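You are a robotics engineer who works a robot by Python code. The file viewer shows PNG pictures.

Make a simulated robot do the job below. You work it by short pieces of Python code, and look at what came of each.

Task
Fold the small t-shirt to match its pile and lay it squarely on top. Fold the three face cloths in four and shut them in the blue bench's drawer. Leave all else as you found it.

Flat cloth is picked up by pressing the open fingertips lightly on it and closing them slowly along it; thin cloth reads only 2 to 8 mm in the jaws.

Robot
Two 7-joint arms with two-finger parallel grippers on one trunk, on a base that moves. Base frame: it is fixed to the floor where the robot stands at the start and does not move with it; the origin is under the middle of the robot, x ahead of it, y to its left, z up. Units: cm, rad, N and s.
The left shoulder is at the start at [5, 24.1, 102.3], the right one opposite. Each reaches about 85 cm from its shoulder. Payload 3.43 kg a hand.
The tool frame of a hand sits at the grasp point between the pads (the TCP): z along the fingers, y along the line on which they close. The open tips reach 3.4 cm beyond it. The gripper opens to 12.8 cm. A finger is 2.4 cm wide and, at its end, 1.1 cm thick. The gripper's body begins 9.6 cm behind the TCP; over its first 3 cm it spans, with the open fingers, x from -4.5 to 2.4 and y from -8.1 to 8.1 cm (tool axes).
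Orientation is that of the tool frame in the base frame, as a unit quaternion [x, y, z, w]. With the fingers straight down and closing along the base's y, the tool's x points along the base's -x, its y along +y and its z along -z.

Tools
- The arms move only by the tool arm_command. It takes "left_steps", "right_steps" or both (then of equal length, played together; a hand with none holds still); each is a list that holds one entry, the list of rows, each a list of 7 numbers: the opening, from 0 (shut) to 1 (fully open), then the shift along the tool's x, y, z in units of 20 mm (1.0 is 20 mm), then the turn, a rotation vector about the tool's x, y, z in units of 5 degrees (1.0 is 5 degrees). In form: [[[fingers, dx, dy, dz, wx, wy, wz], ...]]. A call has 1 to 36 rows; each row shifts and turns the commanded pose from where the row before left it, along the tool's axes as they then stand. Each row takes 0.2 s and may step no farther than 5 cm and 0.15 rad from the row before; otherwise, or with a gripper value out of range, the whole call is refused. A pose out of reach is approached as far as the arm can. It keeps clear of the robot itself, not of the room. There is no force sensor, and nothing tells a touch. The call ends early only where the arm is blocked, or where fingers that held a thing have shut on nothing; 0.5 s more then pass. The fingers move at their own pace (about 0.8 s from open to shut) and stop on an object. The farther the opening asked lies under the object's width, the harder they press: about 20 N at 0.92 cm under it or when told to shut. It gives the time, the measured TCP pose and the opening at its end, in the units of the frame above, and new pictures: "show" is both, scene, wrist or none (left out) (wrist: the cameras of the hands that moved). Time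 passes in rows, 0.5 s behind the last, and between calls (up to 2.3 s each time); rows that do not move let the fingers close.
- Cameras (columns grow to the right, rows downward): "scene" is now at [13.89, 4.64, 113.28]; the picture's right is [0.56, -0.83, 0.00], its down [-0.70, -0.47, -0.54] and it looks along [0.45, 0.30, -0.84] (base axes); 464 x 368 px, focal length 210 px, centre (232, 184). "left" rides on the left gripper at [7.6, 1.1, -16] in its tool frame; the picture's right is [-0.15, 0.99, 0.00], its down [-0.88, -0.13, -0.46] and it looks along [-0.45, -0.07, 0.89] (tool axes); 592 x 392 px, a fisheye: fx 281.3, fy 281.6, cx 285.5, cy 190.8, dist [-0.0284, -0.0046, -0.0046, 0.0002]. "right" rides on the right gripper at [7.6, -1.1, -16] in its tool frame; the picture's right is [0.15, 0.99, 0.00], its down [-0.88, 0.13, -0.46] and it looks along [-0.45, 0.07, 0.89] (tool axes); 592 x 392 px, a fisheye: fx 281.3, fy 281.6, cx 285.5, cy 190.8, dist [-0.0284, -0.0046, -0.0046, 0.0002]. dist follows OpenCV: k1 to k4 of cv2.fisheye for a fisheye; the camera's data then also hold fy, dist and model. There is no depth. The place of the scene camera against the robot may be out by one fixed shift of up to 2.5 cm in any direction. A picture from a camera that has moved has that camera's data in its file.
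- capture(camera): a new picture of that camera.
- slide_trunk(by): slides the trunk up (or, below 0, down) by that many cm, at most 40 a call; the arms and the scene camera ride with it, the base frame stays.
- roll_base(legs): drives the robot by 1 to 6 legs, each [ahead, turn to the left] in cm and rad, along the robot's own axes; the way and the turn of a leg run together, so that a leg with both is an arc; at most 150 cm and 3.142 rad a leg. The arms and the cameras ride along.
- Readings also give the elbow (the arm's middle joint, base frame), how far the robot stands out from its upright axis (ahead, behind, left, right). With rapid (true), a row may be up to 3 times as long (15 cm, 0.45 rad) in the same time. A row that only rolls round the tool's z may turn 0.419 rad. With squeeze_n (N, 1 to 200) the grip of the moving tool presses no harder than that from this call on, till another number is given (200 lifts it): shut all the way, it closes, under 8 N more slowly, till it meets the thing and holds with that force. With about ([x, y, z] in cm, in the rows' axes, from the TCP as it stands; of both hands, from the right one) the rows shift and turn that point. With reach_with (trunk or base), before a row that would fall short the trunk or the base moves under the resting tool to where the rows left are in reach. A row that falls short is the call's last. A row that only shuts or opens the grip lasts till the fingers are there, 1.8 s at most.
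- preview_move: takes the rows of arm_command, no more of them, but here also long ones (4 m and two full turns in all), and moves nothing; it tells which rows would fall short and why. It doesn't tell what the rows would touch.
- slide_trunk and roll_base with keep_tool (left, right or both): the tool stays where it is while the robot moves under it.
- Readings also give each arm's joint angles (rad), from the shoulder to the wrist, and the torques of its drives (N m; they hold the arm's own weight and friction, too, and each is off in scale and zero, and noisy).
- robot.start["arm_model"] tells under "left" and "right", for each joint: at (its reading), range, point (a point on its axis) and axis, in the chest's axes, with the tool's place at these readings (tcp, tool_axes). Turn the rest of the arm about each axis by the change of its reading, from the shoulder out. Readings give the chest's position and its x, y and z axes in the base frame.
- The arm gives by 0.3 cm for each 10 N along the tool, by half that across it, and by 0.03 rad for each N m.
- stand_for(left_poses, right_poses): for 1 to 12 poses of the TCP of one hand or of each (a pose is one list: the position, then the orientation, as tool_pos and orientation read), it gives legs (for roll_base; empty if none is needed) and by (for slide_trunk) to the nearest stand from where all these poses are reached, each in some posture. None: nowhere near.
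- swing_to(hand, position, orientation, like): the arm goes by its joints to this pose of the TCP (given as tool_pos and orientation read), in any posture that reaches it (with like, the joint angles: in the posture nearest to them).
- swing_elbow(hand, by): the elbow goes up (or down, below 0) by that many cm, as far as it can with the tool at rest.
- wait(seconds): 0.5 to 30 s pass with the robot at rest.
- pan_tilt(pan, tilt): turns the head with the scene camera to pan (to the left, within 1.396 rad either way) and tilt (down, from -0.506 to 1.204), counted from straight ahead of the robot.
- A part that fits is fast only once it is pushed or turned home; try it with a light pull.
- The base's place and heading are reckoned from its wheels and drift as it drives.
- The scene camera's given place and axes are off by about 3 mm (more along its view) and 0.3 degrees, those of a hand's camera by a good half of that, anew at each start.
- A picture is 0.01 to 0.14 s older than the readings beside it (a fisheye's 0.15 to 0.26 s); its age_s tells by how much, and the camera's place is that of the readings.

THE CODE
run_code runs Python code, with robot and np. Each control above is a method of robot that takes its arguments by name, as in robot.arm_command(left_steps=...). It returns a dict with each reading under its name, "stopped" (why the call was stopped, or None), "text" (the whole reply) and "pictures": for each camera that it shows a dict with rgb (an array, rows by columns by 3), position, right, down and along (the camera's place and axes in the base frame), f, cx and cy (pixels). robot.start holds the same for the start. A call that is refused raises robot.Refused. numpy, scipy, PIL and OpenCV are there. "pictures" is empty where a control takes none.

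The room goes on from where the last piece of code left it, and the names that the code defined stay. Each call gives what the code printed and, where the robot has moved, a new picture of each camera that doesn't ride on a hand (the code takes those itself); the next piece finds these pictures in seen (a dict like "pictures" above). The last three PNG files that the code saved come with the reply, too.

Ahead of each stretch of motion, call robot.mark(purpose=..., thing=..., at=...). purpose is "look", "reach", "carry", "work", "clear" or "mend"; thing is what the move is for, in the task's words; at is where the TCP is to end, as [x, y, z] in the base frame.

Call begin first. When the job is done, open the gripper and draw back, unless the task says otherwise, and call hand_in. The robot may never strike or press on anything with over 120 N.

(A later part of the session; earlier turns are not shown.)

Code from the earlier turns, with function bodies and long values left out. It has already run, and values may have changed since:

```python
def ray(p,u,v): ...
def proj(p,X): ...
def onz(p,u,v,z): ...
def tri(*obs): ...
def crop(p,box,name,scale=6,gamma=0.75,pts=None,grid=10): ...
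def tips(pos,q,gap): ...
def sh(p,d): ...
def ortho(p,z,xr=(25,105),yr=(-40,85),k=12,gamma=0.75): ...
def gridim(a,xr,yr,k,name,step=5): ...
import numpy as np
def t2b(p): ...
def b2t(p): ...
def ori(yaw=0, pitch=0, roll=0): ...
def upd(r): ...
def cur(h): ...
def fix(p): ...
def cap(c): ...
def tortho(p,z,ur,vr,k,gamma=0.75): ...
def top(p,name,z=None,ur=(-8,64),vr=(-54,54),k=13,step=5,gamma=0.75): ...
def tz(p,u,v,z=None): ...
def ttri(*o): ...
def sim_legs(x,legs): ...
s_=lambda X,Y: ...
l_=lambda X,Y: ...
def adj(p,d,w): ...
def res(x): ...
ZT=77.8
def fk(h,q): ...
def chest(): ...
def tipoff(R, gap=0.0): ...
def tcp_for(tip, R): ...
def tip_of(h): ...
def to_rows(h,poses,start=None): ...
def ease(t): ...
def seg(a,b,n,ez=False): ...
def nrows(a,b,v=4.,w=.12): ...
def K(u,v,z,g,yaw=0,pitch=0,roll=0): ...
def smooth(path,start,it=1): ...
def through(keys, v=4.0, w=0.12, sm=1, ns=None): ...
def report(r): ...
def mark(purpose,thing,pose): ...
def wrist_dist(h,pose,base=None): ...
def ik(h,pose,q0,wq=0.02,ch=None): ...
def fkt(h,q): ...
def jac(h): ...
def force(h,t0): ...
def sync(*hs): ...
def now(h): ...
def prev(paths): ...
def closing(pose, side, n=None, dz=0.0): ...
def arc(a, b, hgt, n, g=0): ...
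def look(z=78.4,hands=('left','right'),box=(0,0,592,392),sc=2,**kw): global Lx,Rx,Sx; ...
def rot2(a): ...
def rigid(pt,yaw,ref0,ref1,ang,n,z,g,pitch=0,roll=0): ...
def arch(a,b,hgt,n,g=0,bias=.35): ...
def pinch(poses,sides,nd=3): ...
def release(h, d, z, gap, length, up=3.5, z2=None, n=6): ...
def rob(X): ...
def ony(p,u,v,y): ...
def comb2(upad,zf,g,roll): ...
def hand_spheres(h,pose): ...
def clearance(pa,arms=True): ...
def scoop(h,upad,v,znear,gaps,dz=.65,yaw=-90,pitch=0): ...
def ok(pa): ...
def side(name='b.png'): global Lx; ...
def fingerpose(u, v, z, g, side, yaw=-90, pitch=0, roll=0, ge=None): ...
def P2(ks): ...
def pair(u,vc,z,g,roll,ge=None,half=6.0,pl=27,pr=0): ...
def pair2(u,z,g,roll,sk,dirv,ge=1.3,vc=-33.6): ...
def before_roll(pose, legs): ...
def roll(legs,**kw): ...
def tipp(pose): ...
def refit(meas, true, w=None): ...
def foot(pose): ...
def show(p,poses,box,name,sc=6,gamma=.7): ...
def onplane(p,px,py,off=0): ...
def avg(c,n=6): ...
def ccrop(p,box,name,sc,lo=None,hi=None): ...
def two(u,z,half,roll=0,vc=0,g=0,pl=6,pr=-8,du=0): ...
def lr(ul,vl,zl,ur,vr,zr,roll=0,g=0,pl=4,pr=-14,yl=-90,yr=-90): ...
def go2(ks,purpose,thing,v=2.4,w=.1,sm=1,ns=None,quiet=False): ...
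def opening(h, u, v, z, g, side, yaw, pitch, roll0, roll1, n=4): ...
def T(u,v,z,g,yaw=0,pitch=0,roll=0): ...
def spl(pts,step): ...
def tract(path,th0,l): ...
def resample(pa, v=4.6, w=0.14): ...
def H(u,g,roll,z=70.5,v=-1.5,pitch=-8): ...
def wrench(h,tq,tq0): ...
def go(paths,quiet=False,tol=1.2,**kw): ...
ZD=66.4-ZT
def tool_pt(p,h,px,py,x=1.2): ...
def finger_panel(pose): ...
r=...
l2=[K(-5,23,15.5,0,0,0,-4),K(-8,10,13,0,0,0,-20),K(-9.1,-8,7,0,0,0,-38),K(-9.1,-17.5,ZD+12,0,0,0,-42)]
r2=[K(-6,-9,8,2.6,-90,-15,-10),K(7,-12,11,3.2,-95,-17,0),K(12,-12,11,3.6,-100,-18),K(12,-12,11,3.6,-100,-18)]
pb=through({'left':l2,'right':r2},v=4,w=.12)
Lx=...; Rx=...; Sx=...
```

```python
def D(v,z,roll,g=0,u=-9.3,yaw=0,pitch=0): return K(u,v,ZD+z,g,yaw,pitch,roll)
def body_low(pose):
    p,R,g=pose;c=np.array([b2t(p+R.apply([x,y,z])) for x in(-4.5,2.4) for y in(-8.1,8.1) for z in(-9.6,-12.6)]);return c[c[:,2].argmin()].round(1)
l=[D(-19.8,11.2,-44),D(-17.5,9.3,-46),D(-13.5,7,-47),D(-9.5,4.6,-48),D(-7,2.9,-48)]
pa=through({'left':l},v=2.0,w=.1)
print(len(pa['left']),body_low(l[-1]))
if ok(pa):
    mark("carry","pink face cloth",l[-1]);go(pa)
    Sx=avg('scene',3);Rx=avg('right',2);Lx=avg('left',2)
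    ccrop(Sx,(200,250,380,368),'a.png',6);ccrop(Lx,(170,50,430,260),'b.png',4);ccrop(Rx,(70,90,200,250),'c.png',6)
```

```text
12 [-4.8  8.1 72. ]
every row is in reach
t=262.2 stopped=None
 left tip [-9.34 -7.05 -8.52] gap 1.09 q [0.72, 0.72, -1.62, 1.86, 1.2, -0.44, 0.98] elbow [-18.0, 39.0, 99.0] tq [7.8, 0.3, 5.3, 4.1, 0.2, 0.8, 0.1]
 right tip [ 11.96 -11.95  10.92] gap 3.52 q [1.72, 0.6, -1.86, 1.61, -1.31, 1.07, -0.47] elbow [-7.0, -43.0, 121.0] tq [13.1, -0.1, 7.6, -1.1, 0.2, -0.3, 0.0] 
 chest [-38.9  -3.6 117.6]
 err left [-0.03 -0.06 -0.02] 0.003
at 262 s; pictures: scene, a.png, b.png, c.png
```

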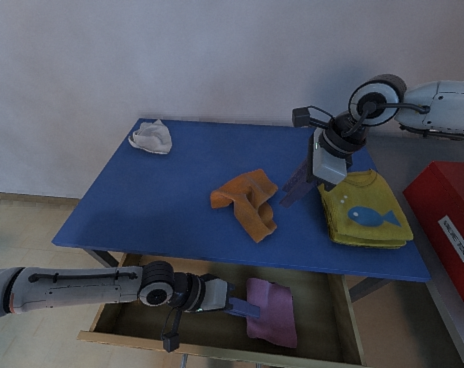

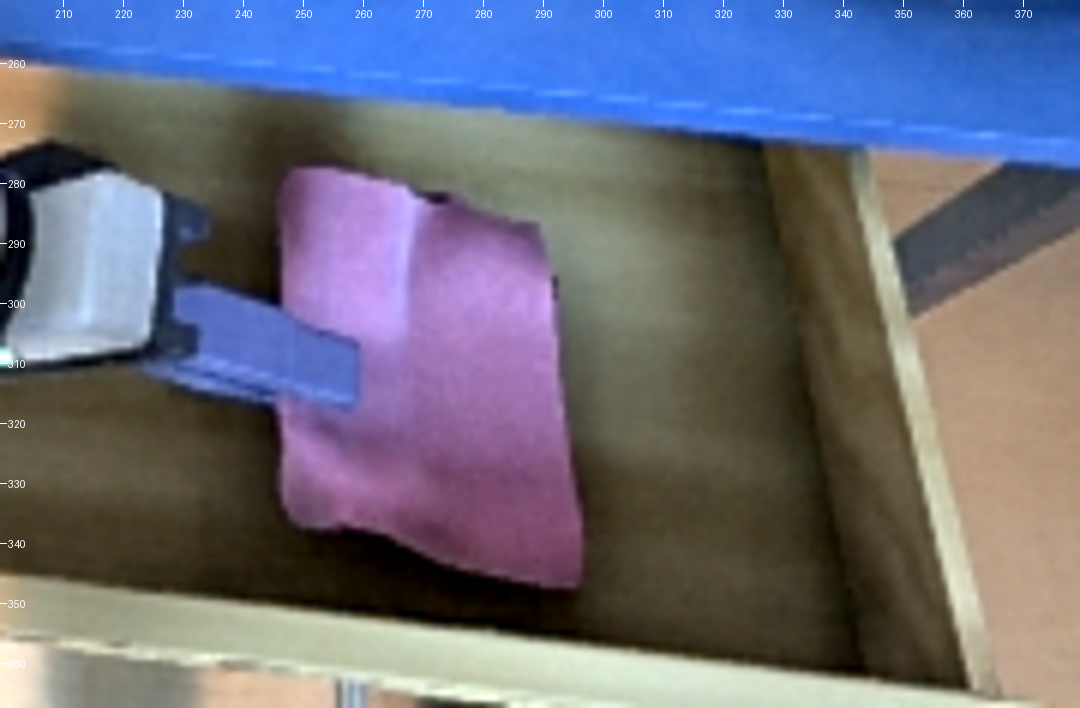

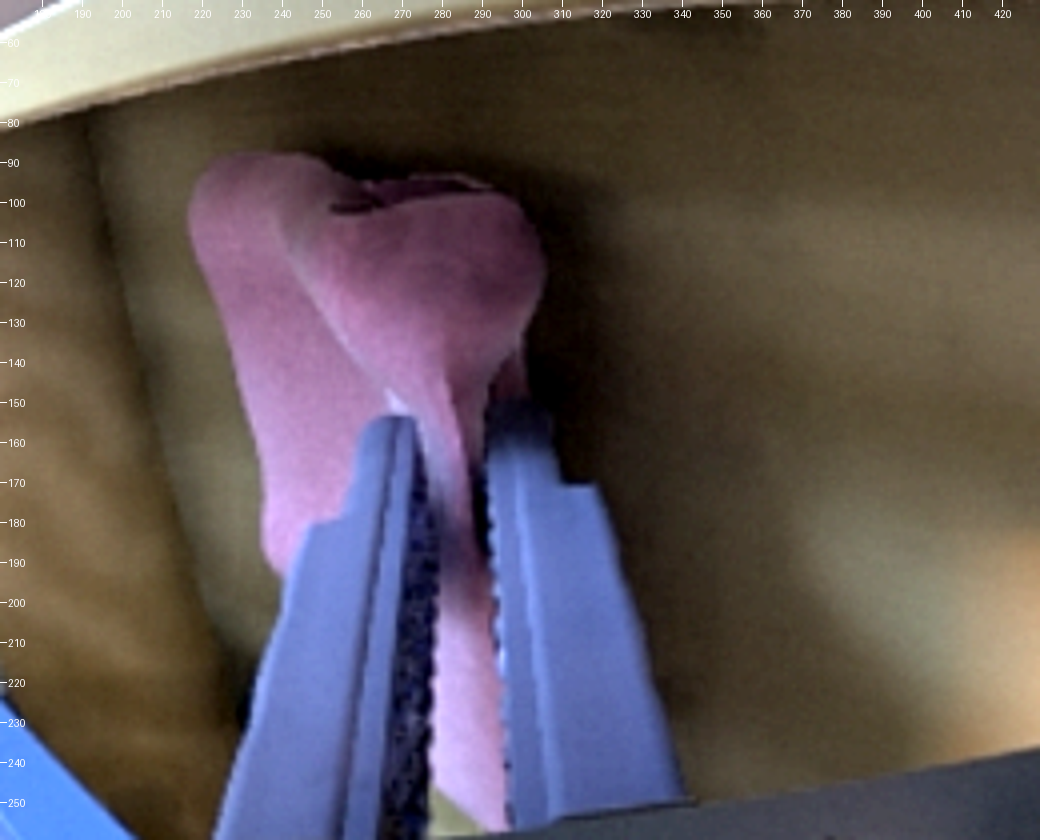

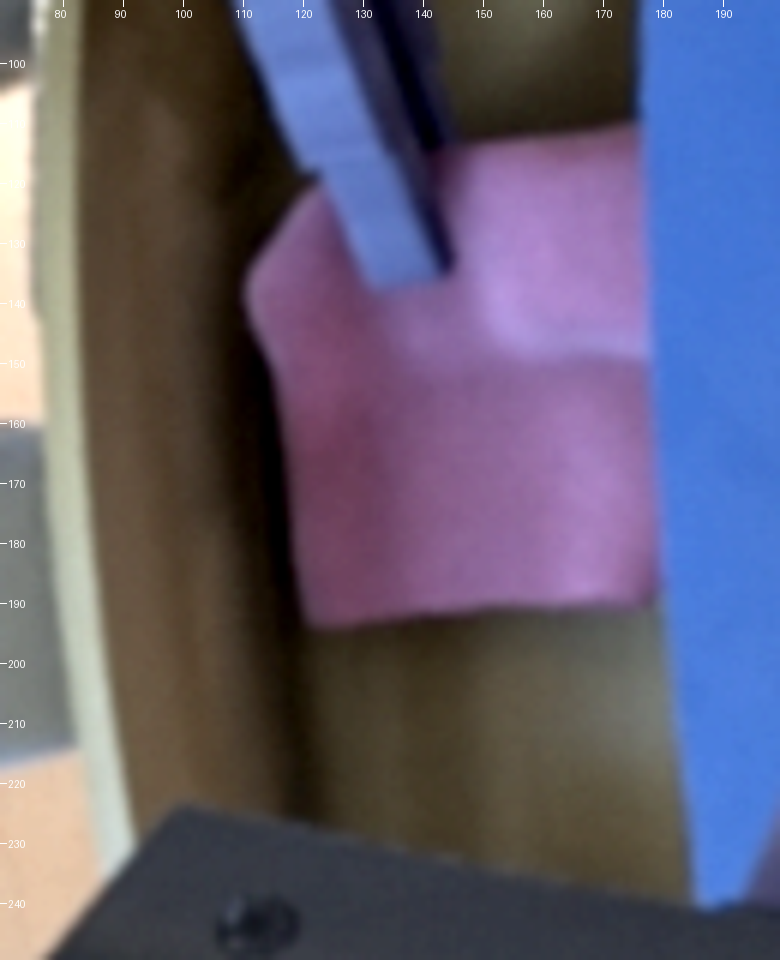

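```python
print(ttri((Sx,296,347),(Rx,122,194)),ttri((Sx,290,287),(Rx,179,188)),ttri((Sx,290,287),(Lx,236,187)),ttri((Sx,296,345),(Lx,228,92)))
top(Sx,'a.png',68.5,(-20,2),(-30,6),26,2)
for z in(66,66.5,67):print(z,tz(Lx,196,110,z),tz(Lx,214,185,z),tz(Rx,112,150,z),tz(Sx,336,318,z))
```

```text
(array([-14.9 , -16.7 ,  67.88]), [0.19, 0.19]) (array([ -2.87, -15.7 ,  70.85]), [0.22, 0.22]) (array([ -3.44, -16.28,  68.97]), [1.19, 1.19]) (array([-14.52, -16.67,  67.31]), [0.05, 0.05])
66 [-12.16 -28.89  66.  ] [ -0.27 -29.2   66.  ] [-17.56  -9.25  66.  ] [ -7.71 -27.72  66.  ]
66.5 [-12.31 -27.69  66.5 ] [ -0.81 -27.99  66.5 ] [-17.24  -9.27  66.5 ] [ -7.81 -27.52  66.5 ]
67 [-12.47 -26.5   67.  ] [ -1.35 -26.78  67.  ] [-16.91  -9.28  67.  ] [ -7.9  -27.31  67.  ]
at 262 s; pictures: a.png
```

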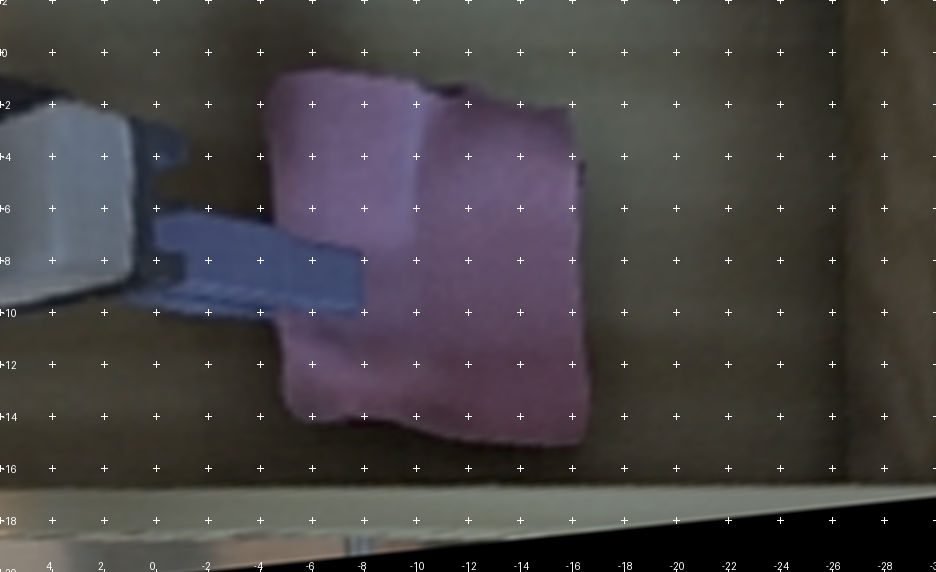

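```python
ZD=66.5-ZT
l=[D(-7.6,1.9,-48),D(-11,1.7,-48),D(-15.3,1.7,-48)]
pa=through({'left':l},v=1.8,w=.1)
# lower finger is on tool +y
e=pa['left'][-1];y=e[1].apply([0,1,0])
op=[(e[0]-y*(g-1.1)/2,e[1],g) for g in(2.2,3.2,4.0)]
e2=op[-1];out=[(e2[0]+(t2b([0,dv,0])-t2b([0,0,0]))+np.array([0,0,dz]),e2[1],4.0) for dv,dz in((1.2,.2),(3,.9),(5,2.5))]
print(body_low(e),body_low(out[-1]))
if ok({'left':pa['left']+op+out}):
    mark("carry","pink face cloth",e);go(pa)
    Sx=avg('scene',2);top(Sx,'b.png',68.5,(-20,2),(-30,6),26,2)
    mark("clear","pink face cloth",out[-1]);go({'left':op+out})
    Sx=avg('scene',4);Rx=avg('right',2);Lx=avg('left',3)
    top(Sx,'a.png',68.5,(-20,2),(-30,6),26,2);ccrop(Lx,(170,50,430,260),'c.png',4)
```

```text
[-4.8 -0.2 70.9] [-4.8  3.8 74.5]
every row is in reach
t=263.9 stopped=None
 left tip [ -9.34 -15.4   -9.45] gap 1.09 q [0.66, 0.46, -1.57, 1.72, 0.99, -0.52, 1.17] elbow [-16.0, 33.0, 95.0] tq [7.7, -1.0, 4.7, 3.6, 0.1, 0.8, 0.0]
 right tip [ 11.96 -11.95  10.91] gap 3.52 q [1.71, 0.6, -1.86, 1.61, -1.31, 1.07, -0.47] elbow [-7.0, -43.0, 121.0] tq [12.9, 0.6, 7.6, -1.3, 0.2, -0.4, -0.1] 
 chest [-38.9  -3.6 117.7]
 err left [-0.03 -0.11  0.15] 0.002
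t=266.3 stopped=None
 left tip [ -9.34 -11.26  -6.03] gap 3.99 q [0.7, 0.62, -1.54, 1.89, 1.04, -0.56, 1.17] elbow [-17.0, 37.0, 97.0] tq [8.0, -0.2, 4.9, 3.6, 0.3, 1.0, -0.0]
 right tip [ 11.96 -11.95  10.92] gap 3.52 q [1.71, 0.6, -1.86, 1.61, -1.31, 1.07, -0.47] elbow [-7.0, -43.0, 121.0] tq [13.7, -0.3, 7.6, -1.5, 0.1, -0.3, -0.1] 
 chest [-38.9  -3.6 117.7]
 err left [-0.04  0.   -0.  ] 0.002
at 266 s; pictures: scene, b.png, a.png, c.png
```

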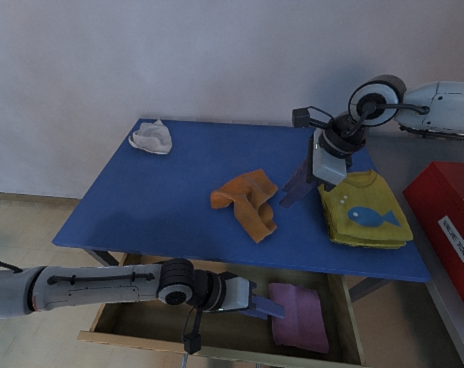

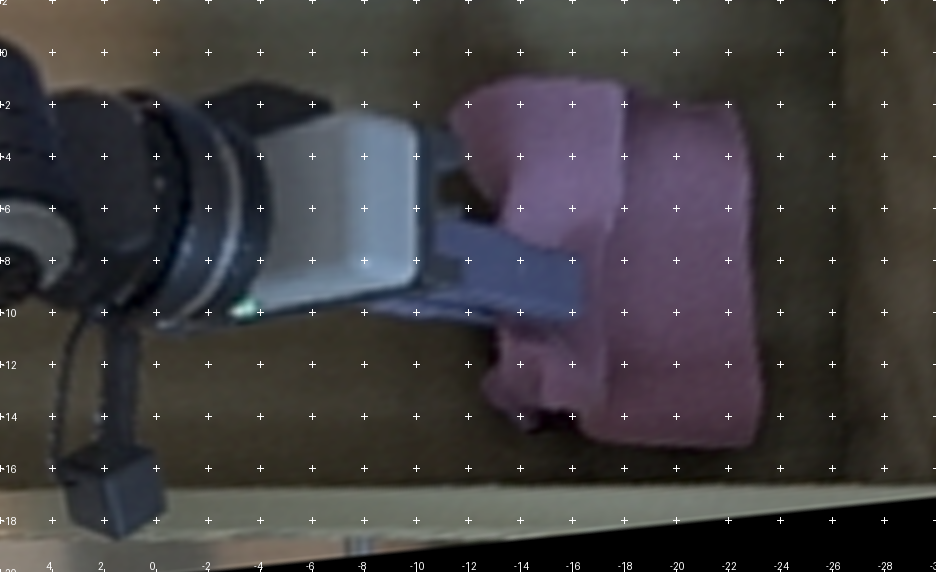

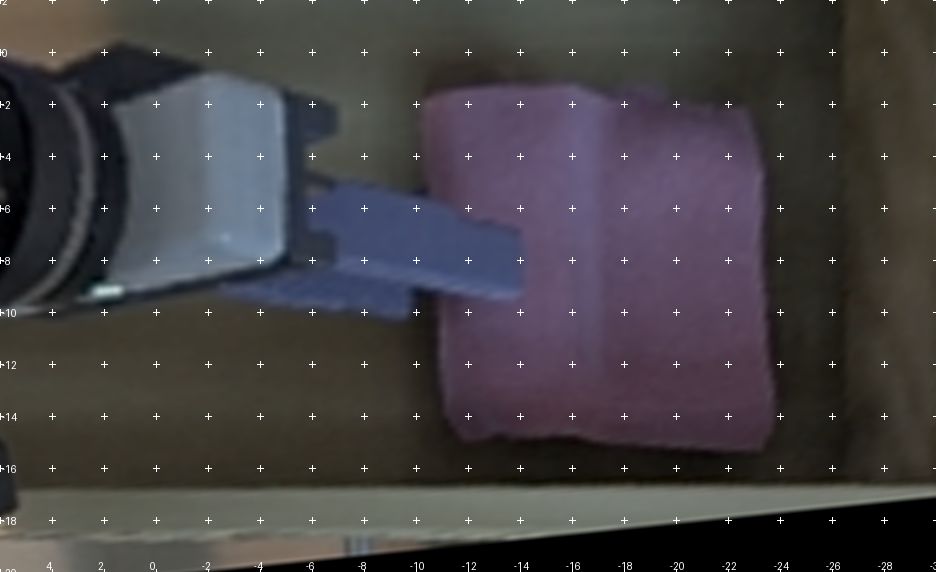

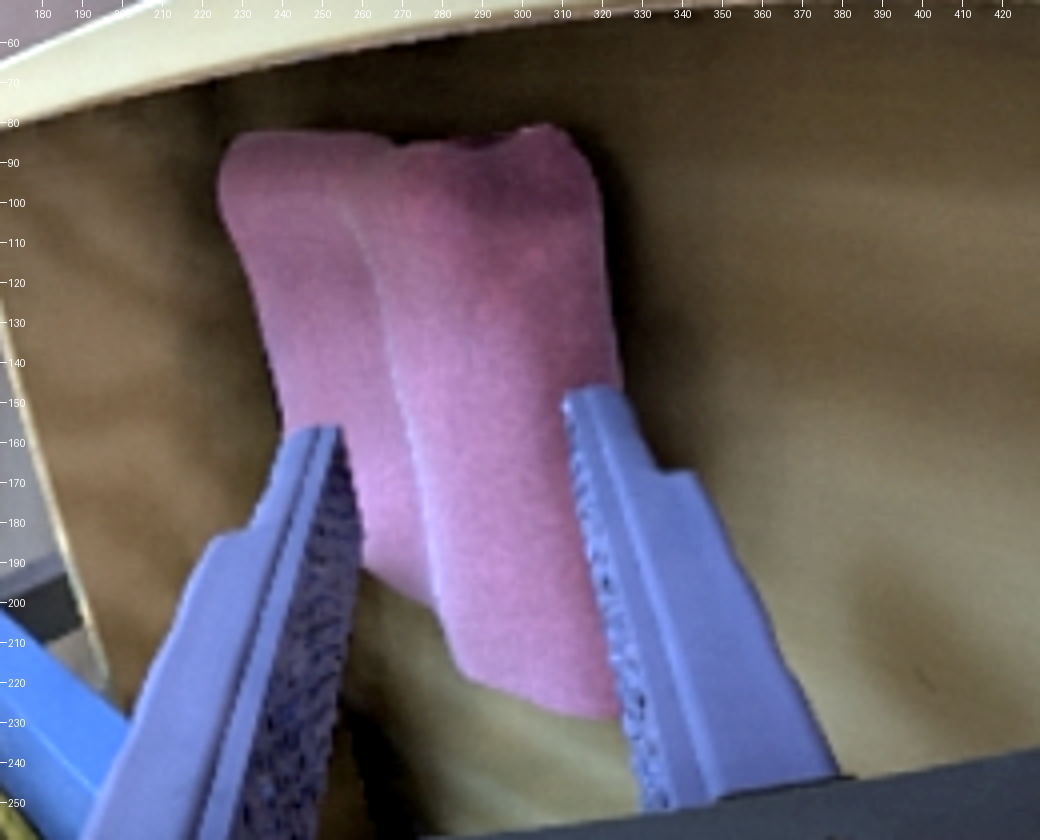

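```python
def spx(u,v,z): return proj(Sx,t2b([[u,v,z]]))[0]
print('far crest',ttri((Sx,*spx(-1.3,-15.8,68.5)),(Lx,286,218)),'near crest',ttri((Sx,*spx(-14,-16,68.5)),(Lx,254,100)))
print('far fold',ttri((Sx,*spx(-1.6,-10.6,68.5)),(Lx,322,229)),'far right',ttri((Sx,*spx(-2.2,-22.6,68.5)),(Lx,258,190)))
ccrop(Rx,(80,120,200,250),'c.png',8)
```

```text
far crest (array([ -1.52, -15.63,  69.23]), [0.01, 0.01]) near crest (array([-14.04, -15.53,  70.52]), [0.17, 0.17])
far fold (array([ -1.94, -10.62,  69.13]), [0.19, 0.19]) far right (array([ -1.8 , -23.02,  67.24]), [0.02, 0.02])
at 266 s; pictures: c.png
```

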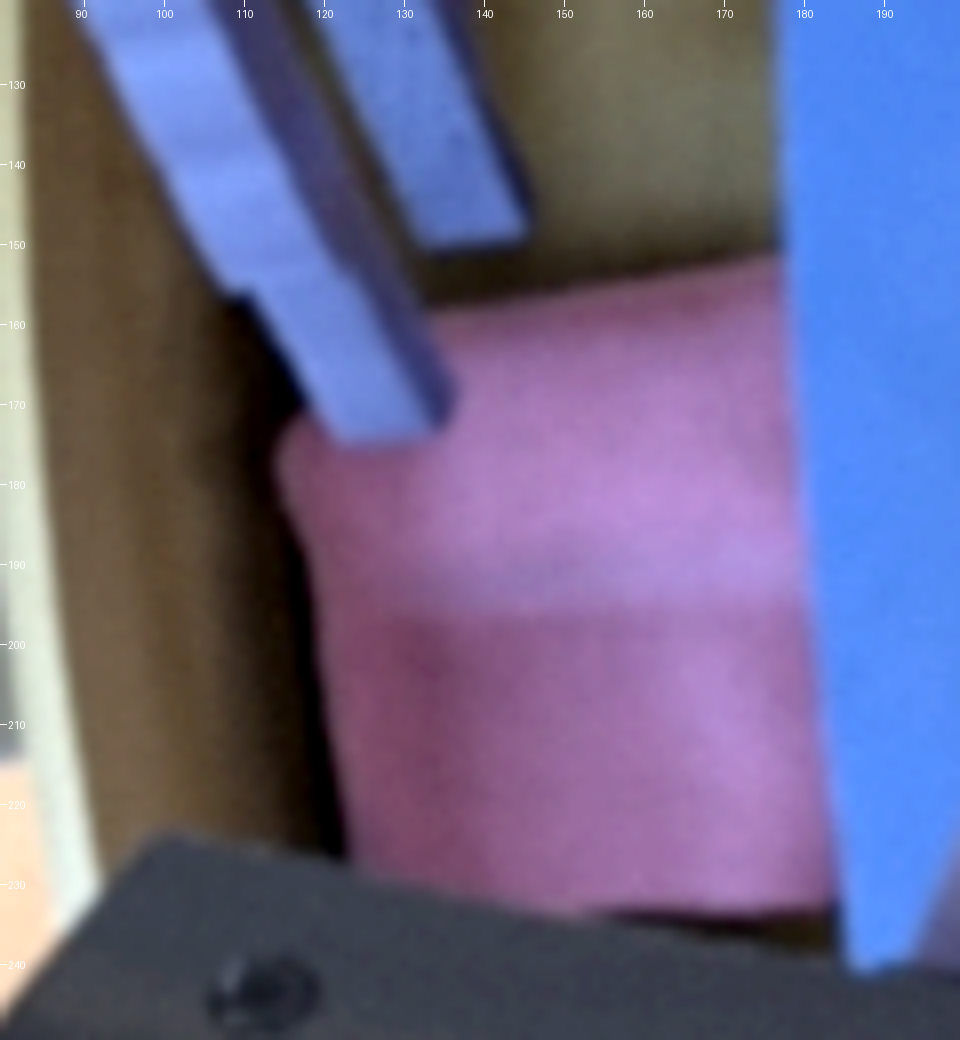

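```python
def btop(p,name,z,ur,vr,k,step=2):
    im=tortho(p,z,ur,vr,k,1.0).astype(float);gridim(np.clip(im/np.percentile(im,99)*255,0,255).astype(np.uint8),ur,vr,k,name,step)
btop(Rx,'a.png',ZT+.6,(0,36),(-18,14),26);btop(Sx,'b.png',ZT+.6,(0,36),(-18,14),26)
```

```text
at 266 s; pictures: a.png, b.png
```

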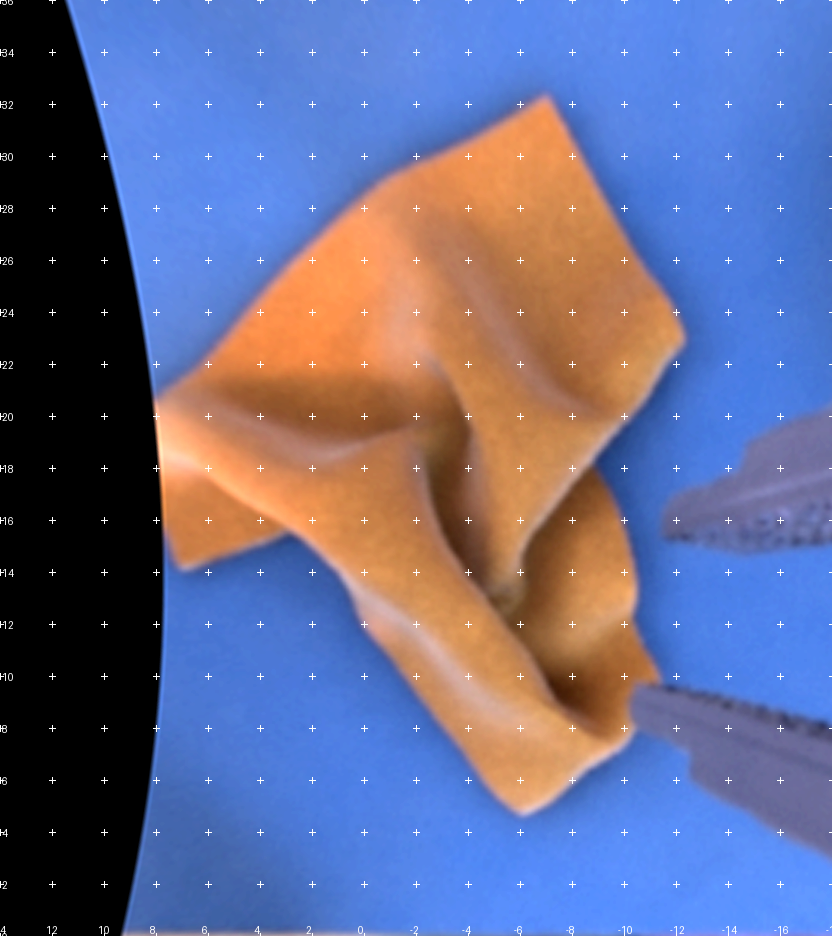

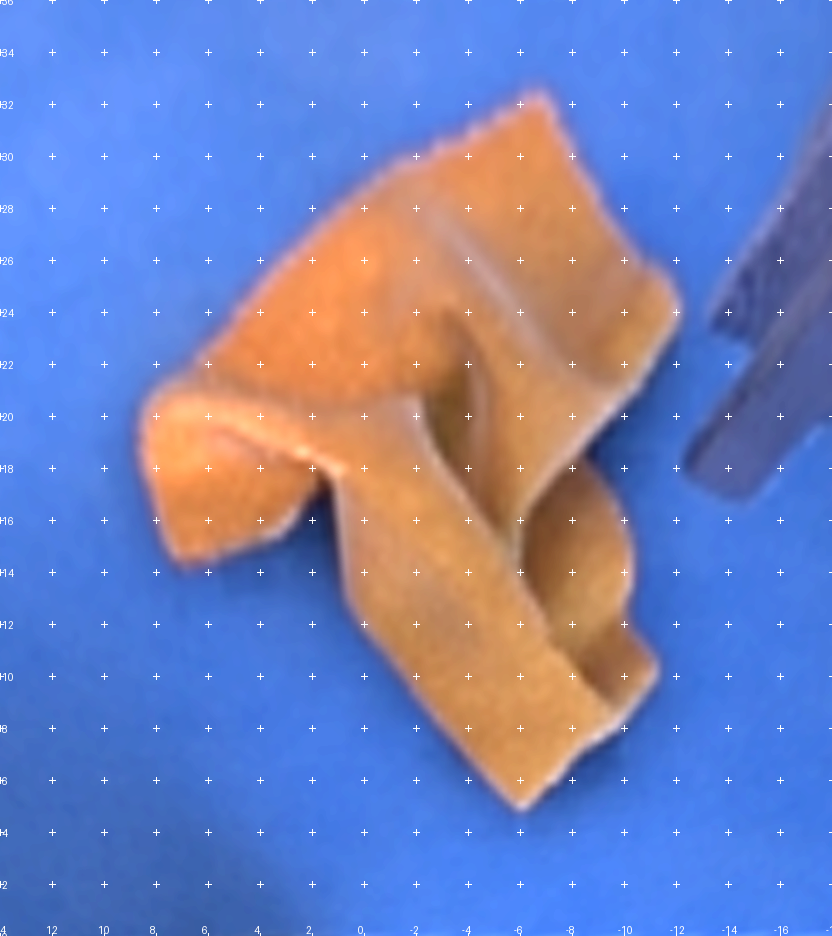

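```python
l=[K(-9,-6,1,4,-5,0,-36),K(-4,2,7,3.6,-30,6,-18),K(8,8,7,3.4,-62,12,-2),K(15.2,7.0,5,3.4,-74,14)]
r=[now('right'),K(11,-12,10,3.5,-108,-20),K(7.5,-10,7,3.4,-130,-22),K(6.6,-8,5,3.4,-143,-22)]
pa=through({'left':l,'right':r},v=4,w=.13)
print(len(pa['left']),clearance(pa).round(0),[body_low(p)[2] for p in pa['left'][:8]],[tipp(p).tolist() for p in pa['left'][:8]])
if ok(pa) and clearance(pa).min()>3:
    mark("reach","orange face cloth",l[-1]);go(pa)
    Sx=avg('scene',3);Rx=avg('right',3);Lx=avg('left',3)
    btop(Sx,'a.png',68.5,(-20,2),(-30,6),20);ccrop(Lx,(190,60,410,260),'b.png',5);ccrop(Rx,(190,40,410,240),'c.png',5)
```

```text
14 [14. 14. 14. 13. 12. 12. 12. 11. 10. 10. 11. 11. 11. 10.] [np.float64(77.8), np.float64(81.2), np.float64(84.3), np.float64(87.0), np.float64(89.5), np.float64(92.0), np.float64(94.1), np.float64(94.9)] [[-9.2, -9.5, -3.7], [-9.1, -7.8, -1.4], [-8.7, -6.0, 0.8], [-7.8, -4.0, 2.5], [-6.6, -2.0, 4.0], [-5.3, -0.0, 5.5], [-3.7, 1.8, 6.6], [-1.6, 3.2, 7.0]]
every row is in reach
t=269.6 stopped=None
 left tip [15.15  7.02  5.05] gap 3.39 q [1.33, 0.55, -1.47, 1.43, 1.48, -1.29, -0.44] elbow [-7.0, 35.0, 111.0] tq [14.9, -1.2, 6.5, 0.8, 0.0, 0.2, 0.0]
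 right tip [ 6.49 -7.91  4.98] gap 3.52 q [1.68, 0.52, -2.01, 2.0, -2.0, 0.95, 1.0] elbow [-6.0, -41.0, 120.0] tq [11.8, 0.6, 6.5, -0.4, -0.5, -0.3, -0.0] 
 chest [-39.   -3.6 117.6]
 err left [-0.04  0.02  0.05] 0.004
 err right [-0.13  0.09 -0.02] 0.003
at 270 s; pictures: scene, a.png, b.png, c.png
```

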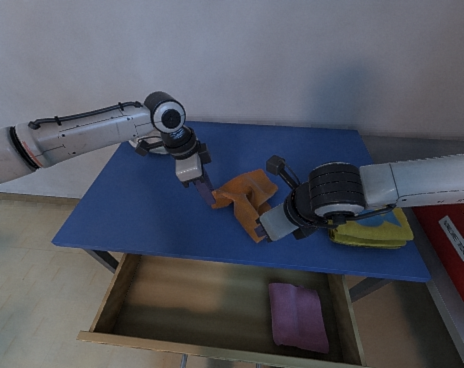

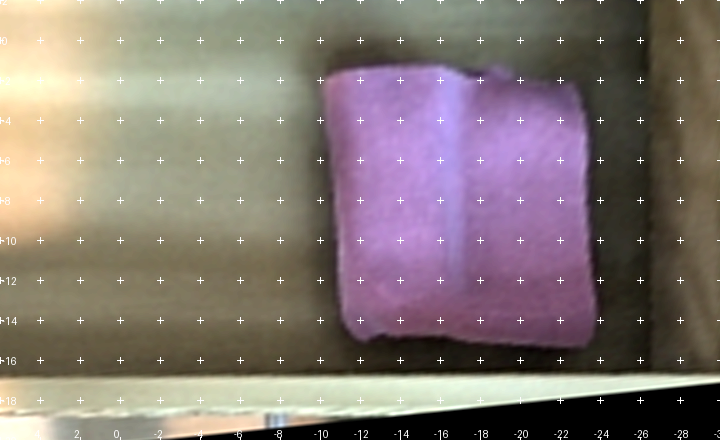

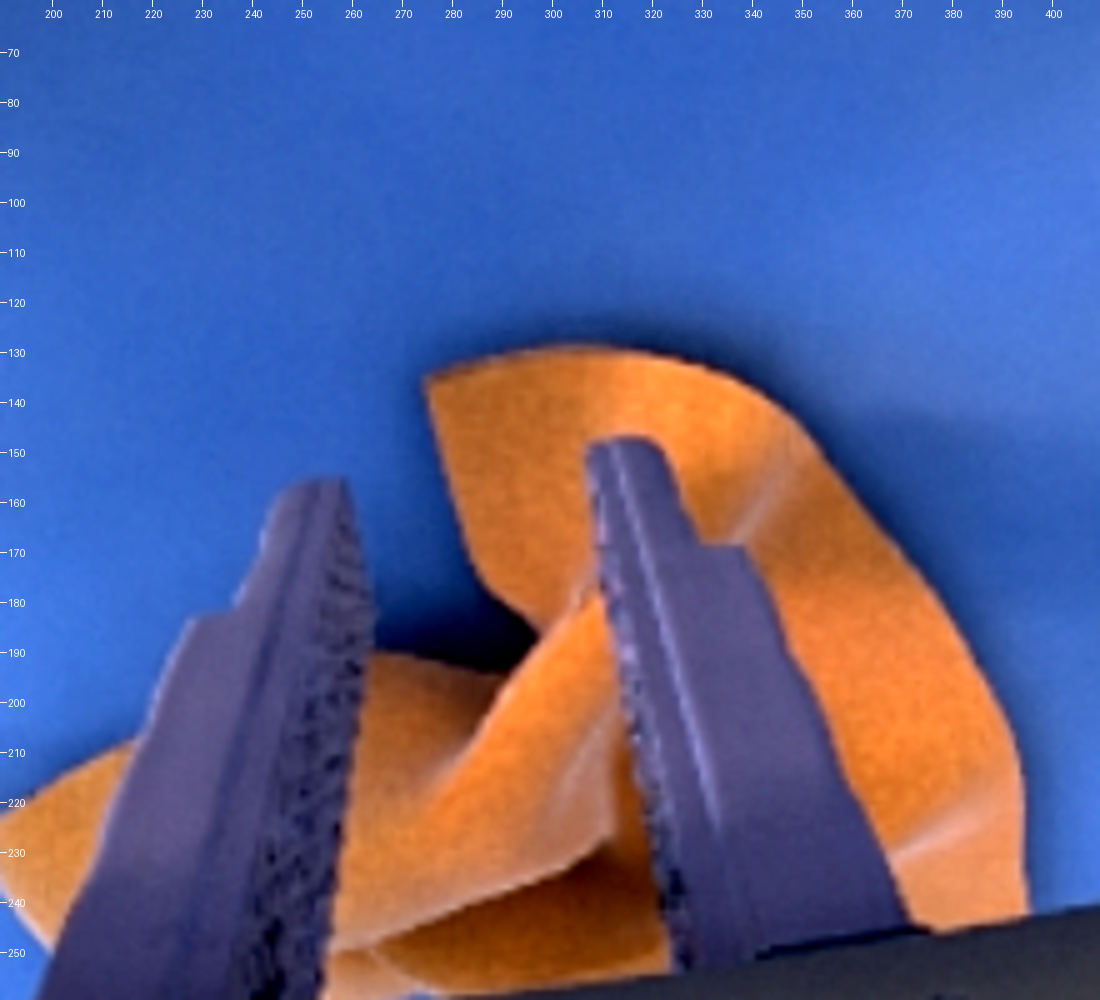

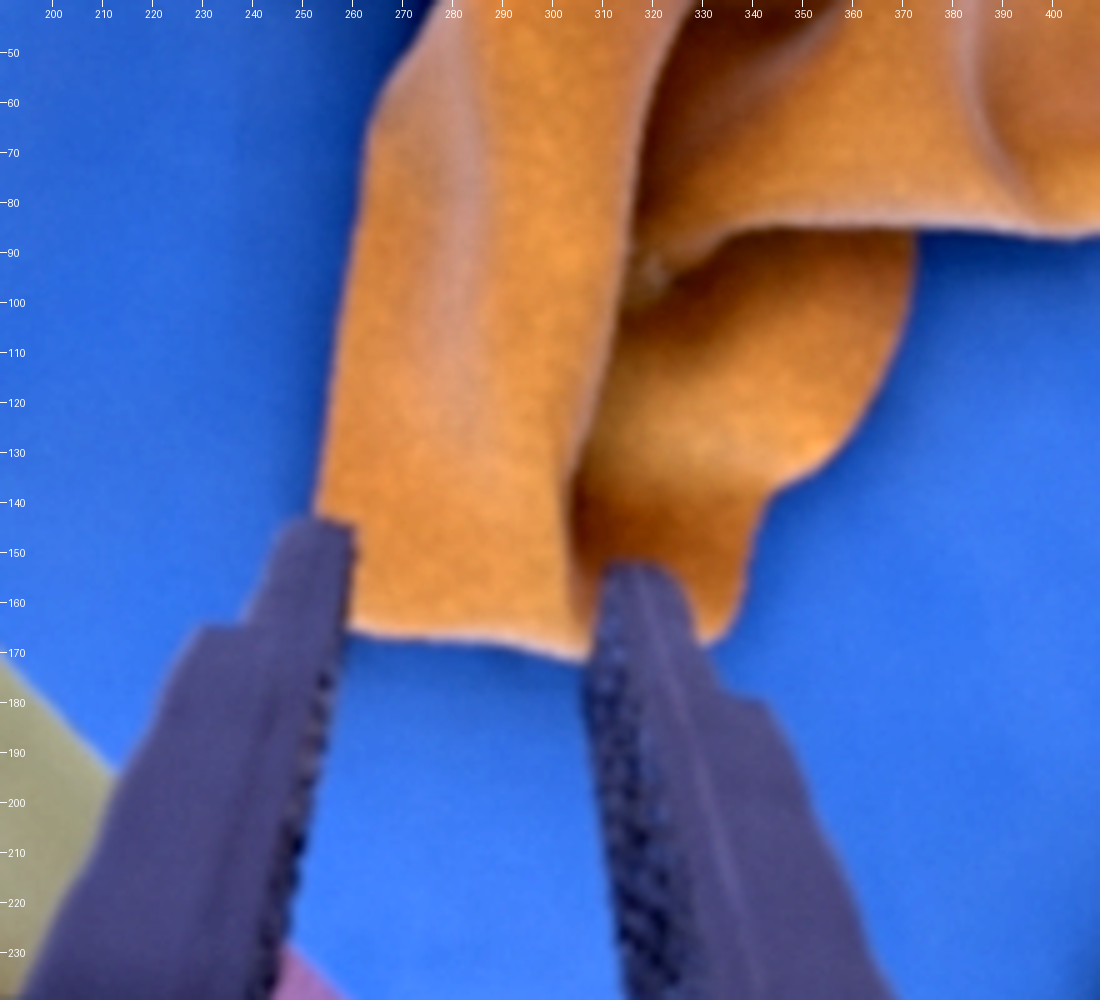

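```python
print(tz(Lx,274.5,135,ZT+.5),tz(Lx,283,170,ZT+.5),tz(Lx,300,128.5,ZT+1),tz(Rx,260,165,ZT+.6),tz(Rx,290,167,ZT+1.3),tz(Rx,253,140,ZT+.6))
gl=K(17.1,6.4,.35,3.4,-74,8);gr=K(7.4,-7.3,.38,3.3,-143,-14)
show(Lx,[gl],(220,90,380,220),'b.png');show(Rx,[gr],(210,90,370,220),'c.png')
```

```text
[14.36  6.66 78.3 ] [15.61  2.89 78.3 ] [16.42  7.85 78.8 ] [ 5.   -6.56 78.4 ] [ 6.76 -8.59 79.1 ] [ 6.18 -4.49 78.4 ]
at 270 s; pictures: b.png, c.png
```

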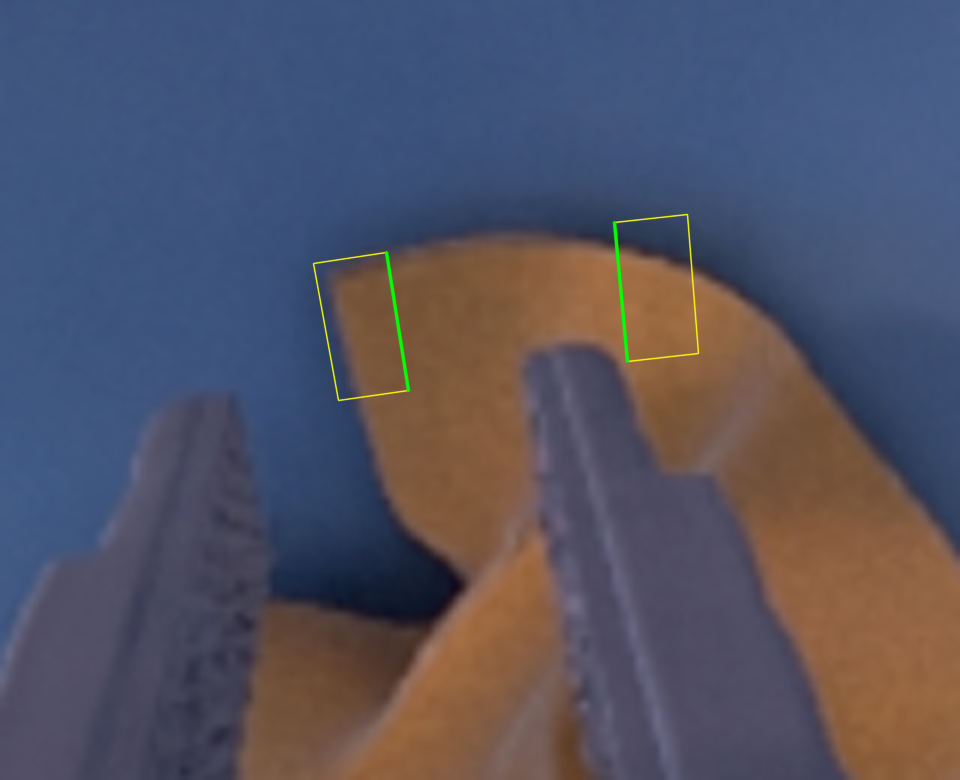

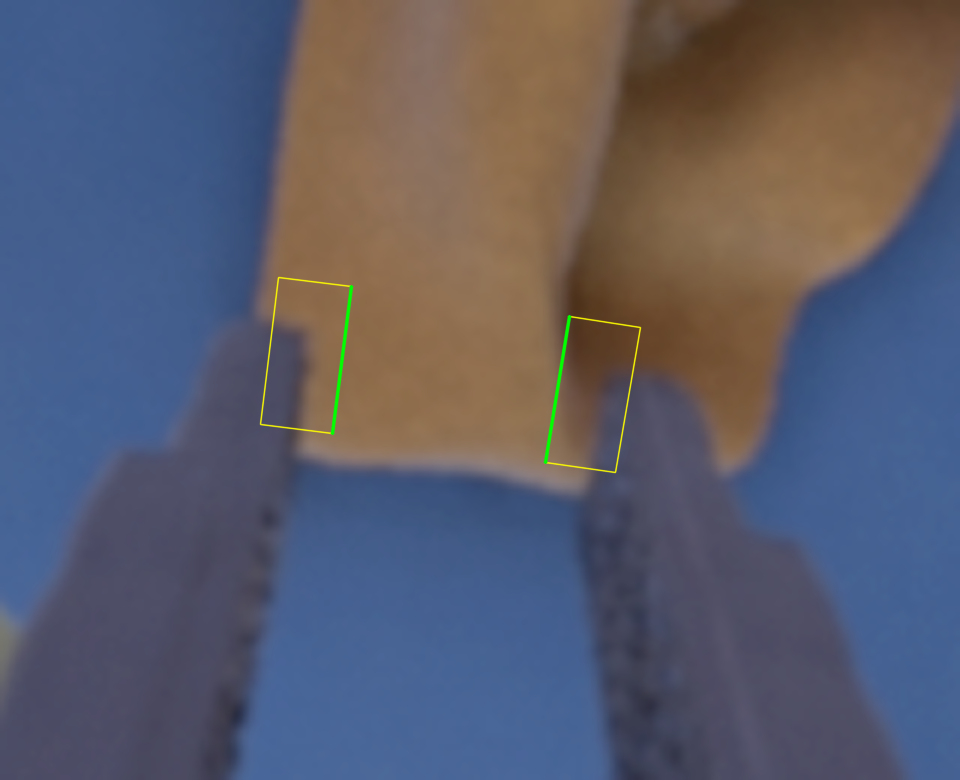

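```python
gl=K(17.15,5.95,.38,3.4,-75,8);gr=K(7.15,-7.05,.42,3.3,-146,-14)
pa=through({'left':[K(17.0,6.2,2.6,3.4,-75,10),gl],'right':[K(7.1,-7.2,2.6,3.3,-146,-16),gr]},v=1.4,w=.1,sm=0)
if ok(pa) and clearance(pa).min()>3:
    mark("reach","orange face cloth",gl);go(pa)
    Lx=cap('left');Rx=cap('right')
    ccrop(Lx,(200,90,380,230),'b.png',6);ccrop(Rx,(200,80,380,220),'c.png',6)
```

```text
every row is in reach
t=271.1 stopped=None
 left tip [17.1   5.87  0.54] gap 3.39 q [1.32, 0.37, -1.56, 1.19, 1.44, -1.29, -0.49] elbow [-5.0, 30.0, 110.0] tq [13.8, -0.6, 5.2, 0.6, 0.0, 0.3, 0.1]
 right tip [ 7.09 -7.01  0.64] gap 3.23 q [1.61, 0.36, -2.03, 1.78, -1.85, 0.98, 0.94] elbow [-4.0, -37.0, 118.0] tq [10.3, -0.3, 5.0, -0.2, -0.1, -0.4, 0.0] 
 chest [-39.   -3.6 117.6]
 err left [-0.04 -0.1   0.16] 0.006
 err right [-0.07  0.05  0.21] 0.004
at 271 s; pictures: scene, b.png, c.png
```

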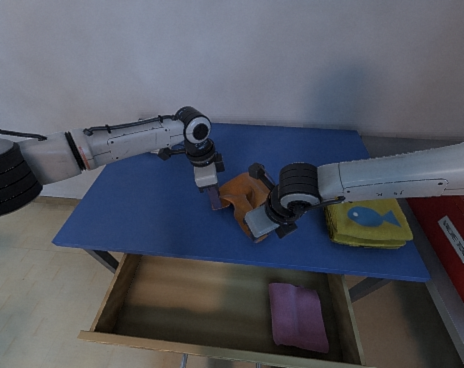

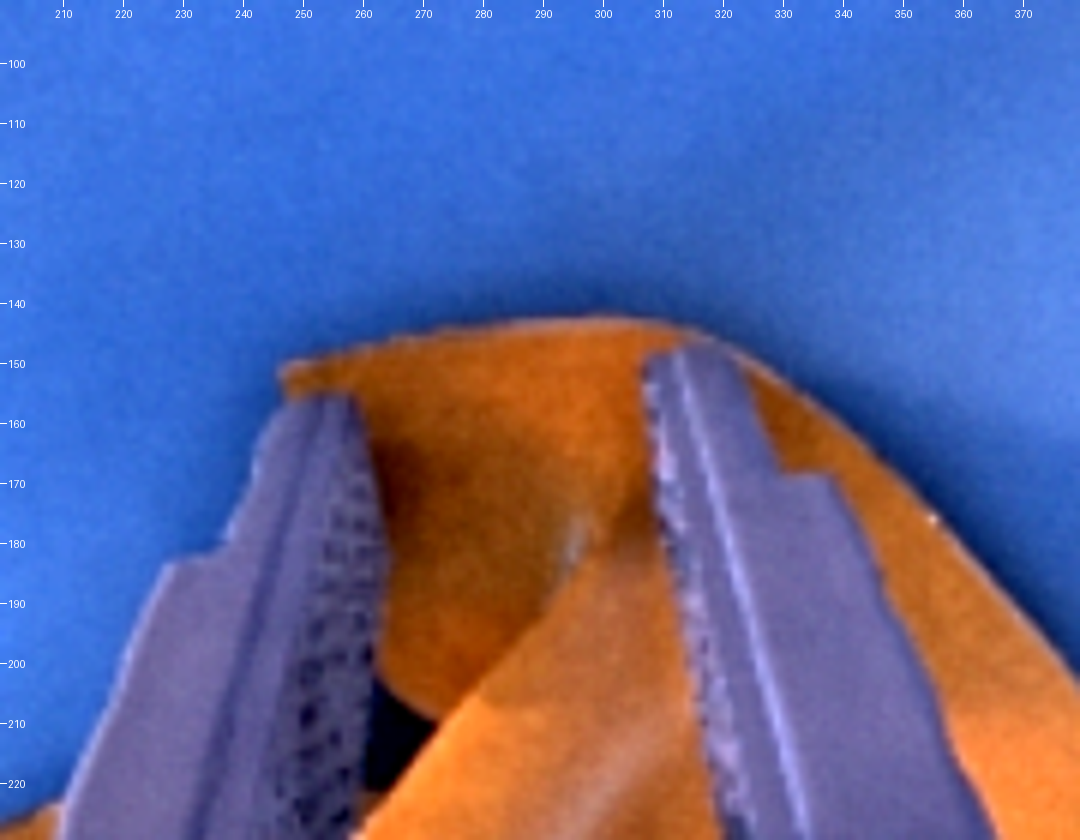

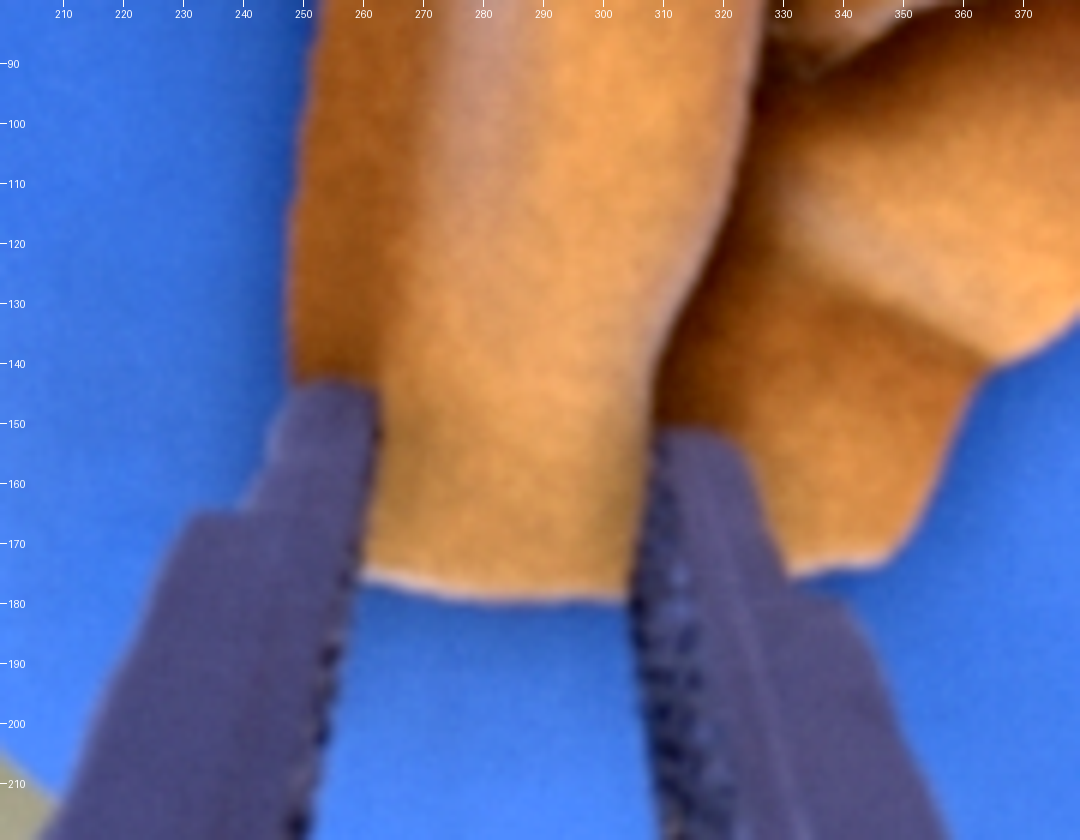

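```python
gl=K(17.15,5.95,.3,3.4,-75,8);gr=K(7.15,-7.05,.38,3.3,-146,-14)
pa={'left':closing(gl,1,n=5),'right':closing(gr,1,n=5)}
mark("work","orange face cloth",pa['left'][-1]);go(pa)
Lx=cap('left');Rx=cap('right')
ccrop(Lx,(200,90,380,230),'b.png',6);ccrop(Rx,(200,80,380,220),'c.png',6)
```

```text
t=272.9 stopped=None
 left tip [18.32  6.09  0.55] gap 0.66 q [1.32, 0.34, -1.54, 1.1, 1.46, -1.3, -0.55] elbow [-5.0, 29.0, 110.0] tq [14.5, 0.8, 5.1, -0.7, -0.8, 0.3, 0.0]
 right tip [ 7.87 -7.94  0.64] gap 0.76 q [1.61, 0.39, -2.03, 1.77, -1.83, 0.96, 0.88] elbow [-5.0, -38.0, 118.0] tq [10.2, 1.1, 3.6, -0.3, 0.0, 0.8, -0.1] 
 chest [-39.   -3.6 117.6]
 err left [-0.19 -0.25  0.25] 0.005
 err right [-0.08  0.25  0.26] 0.009
at 273 s; pictures: scene, b.png, c.png
```

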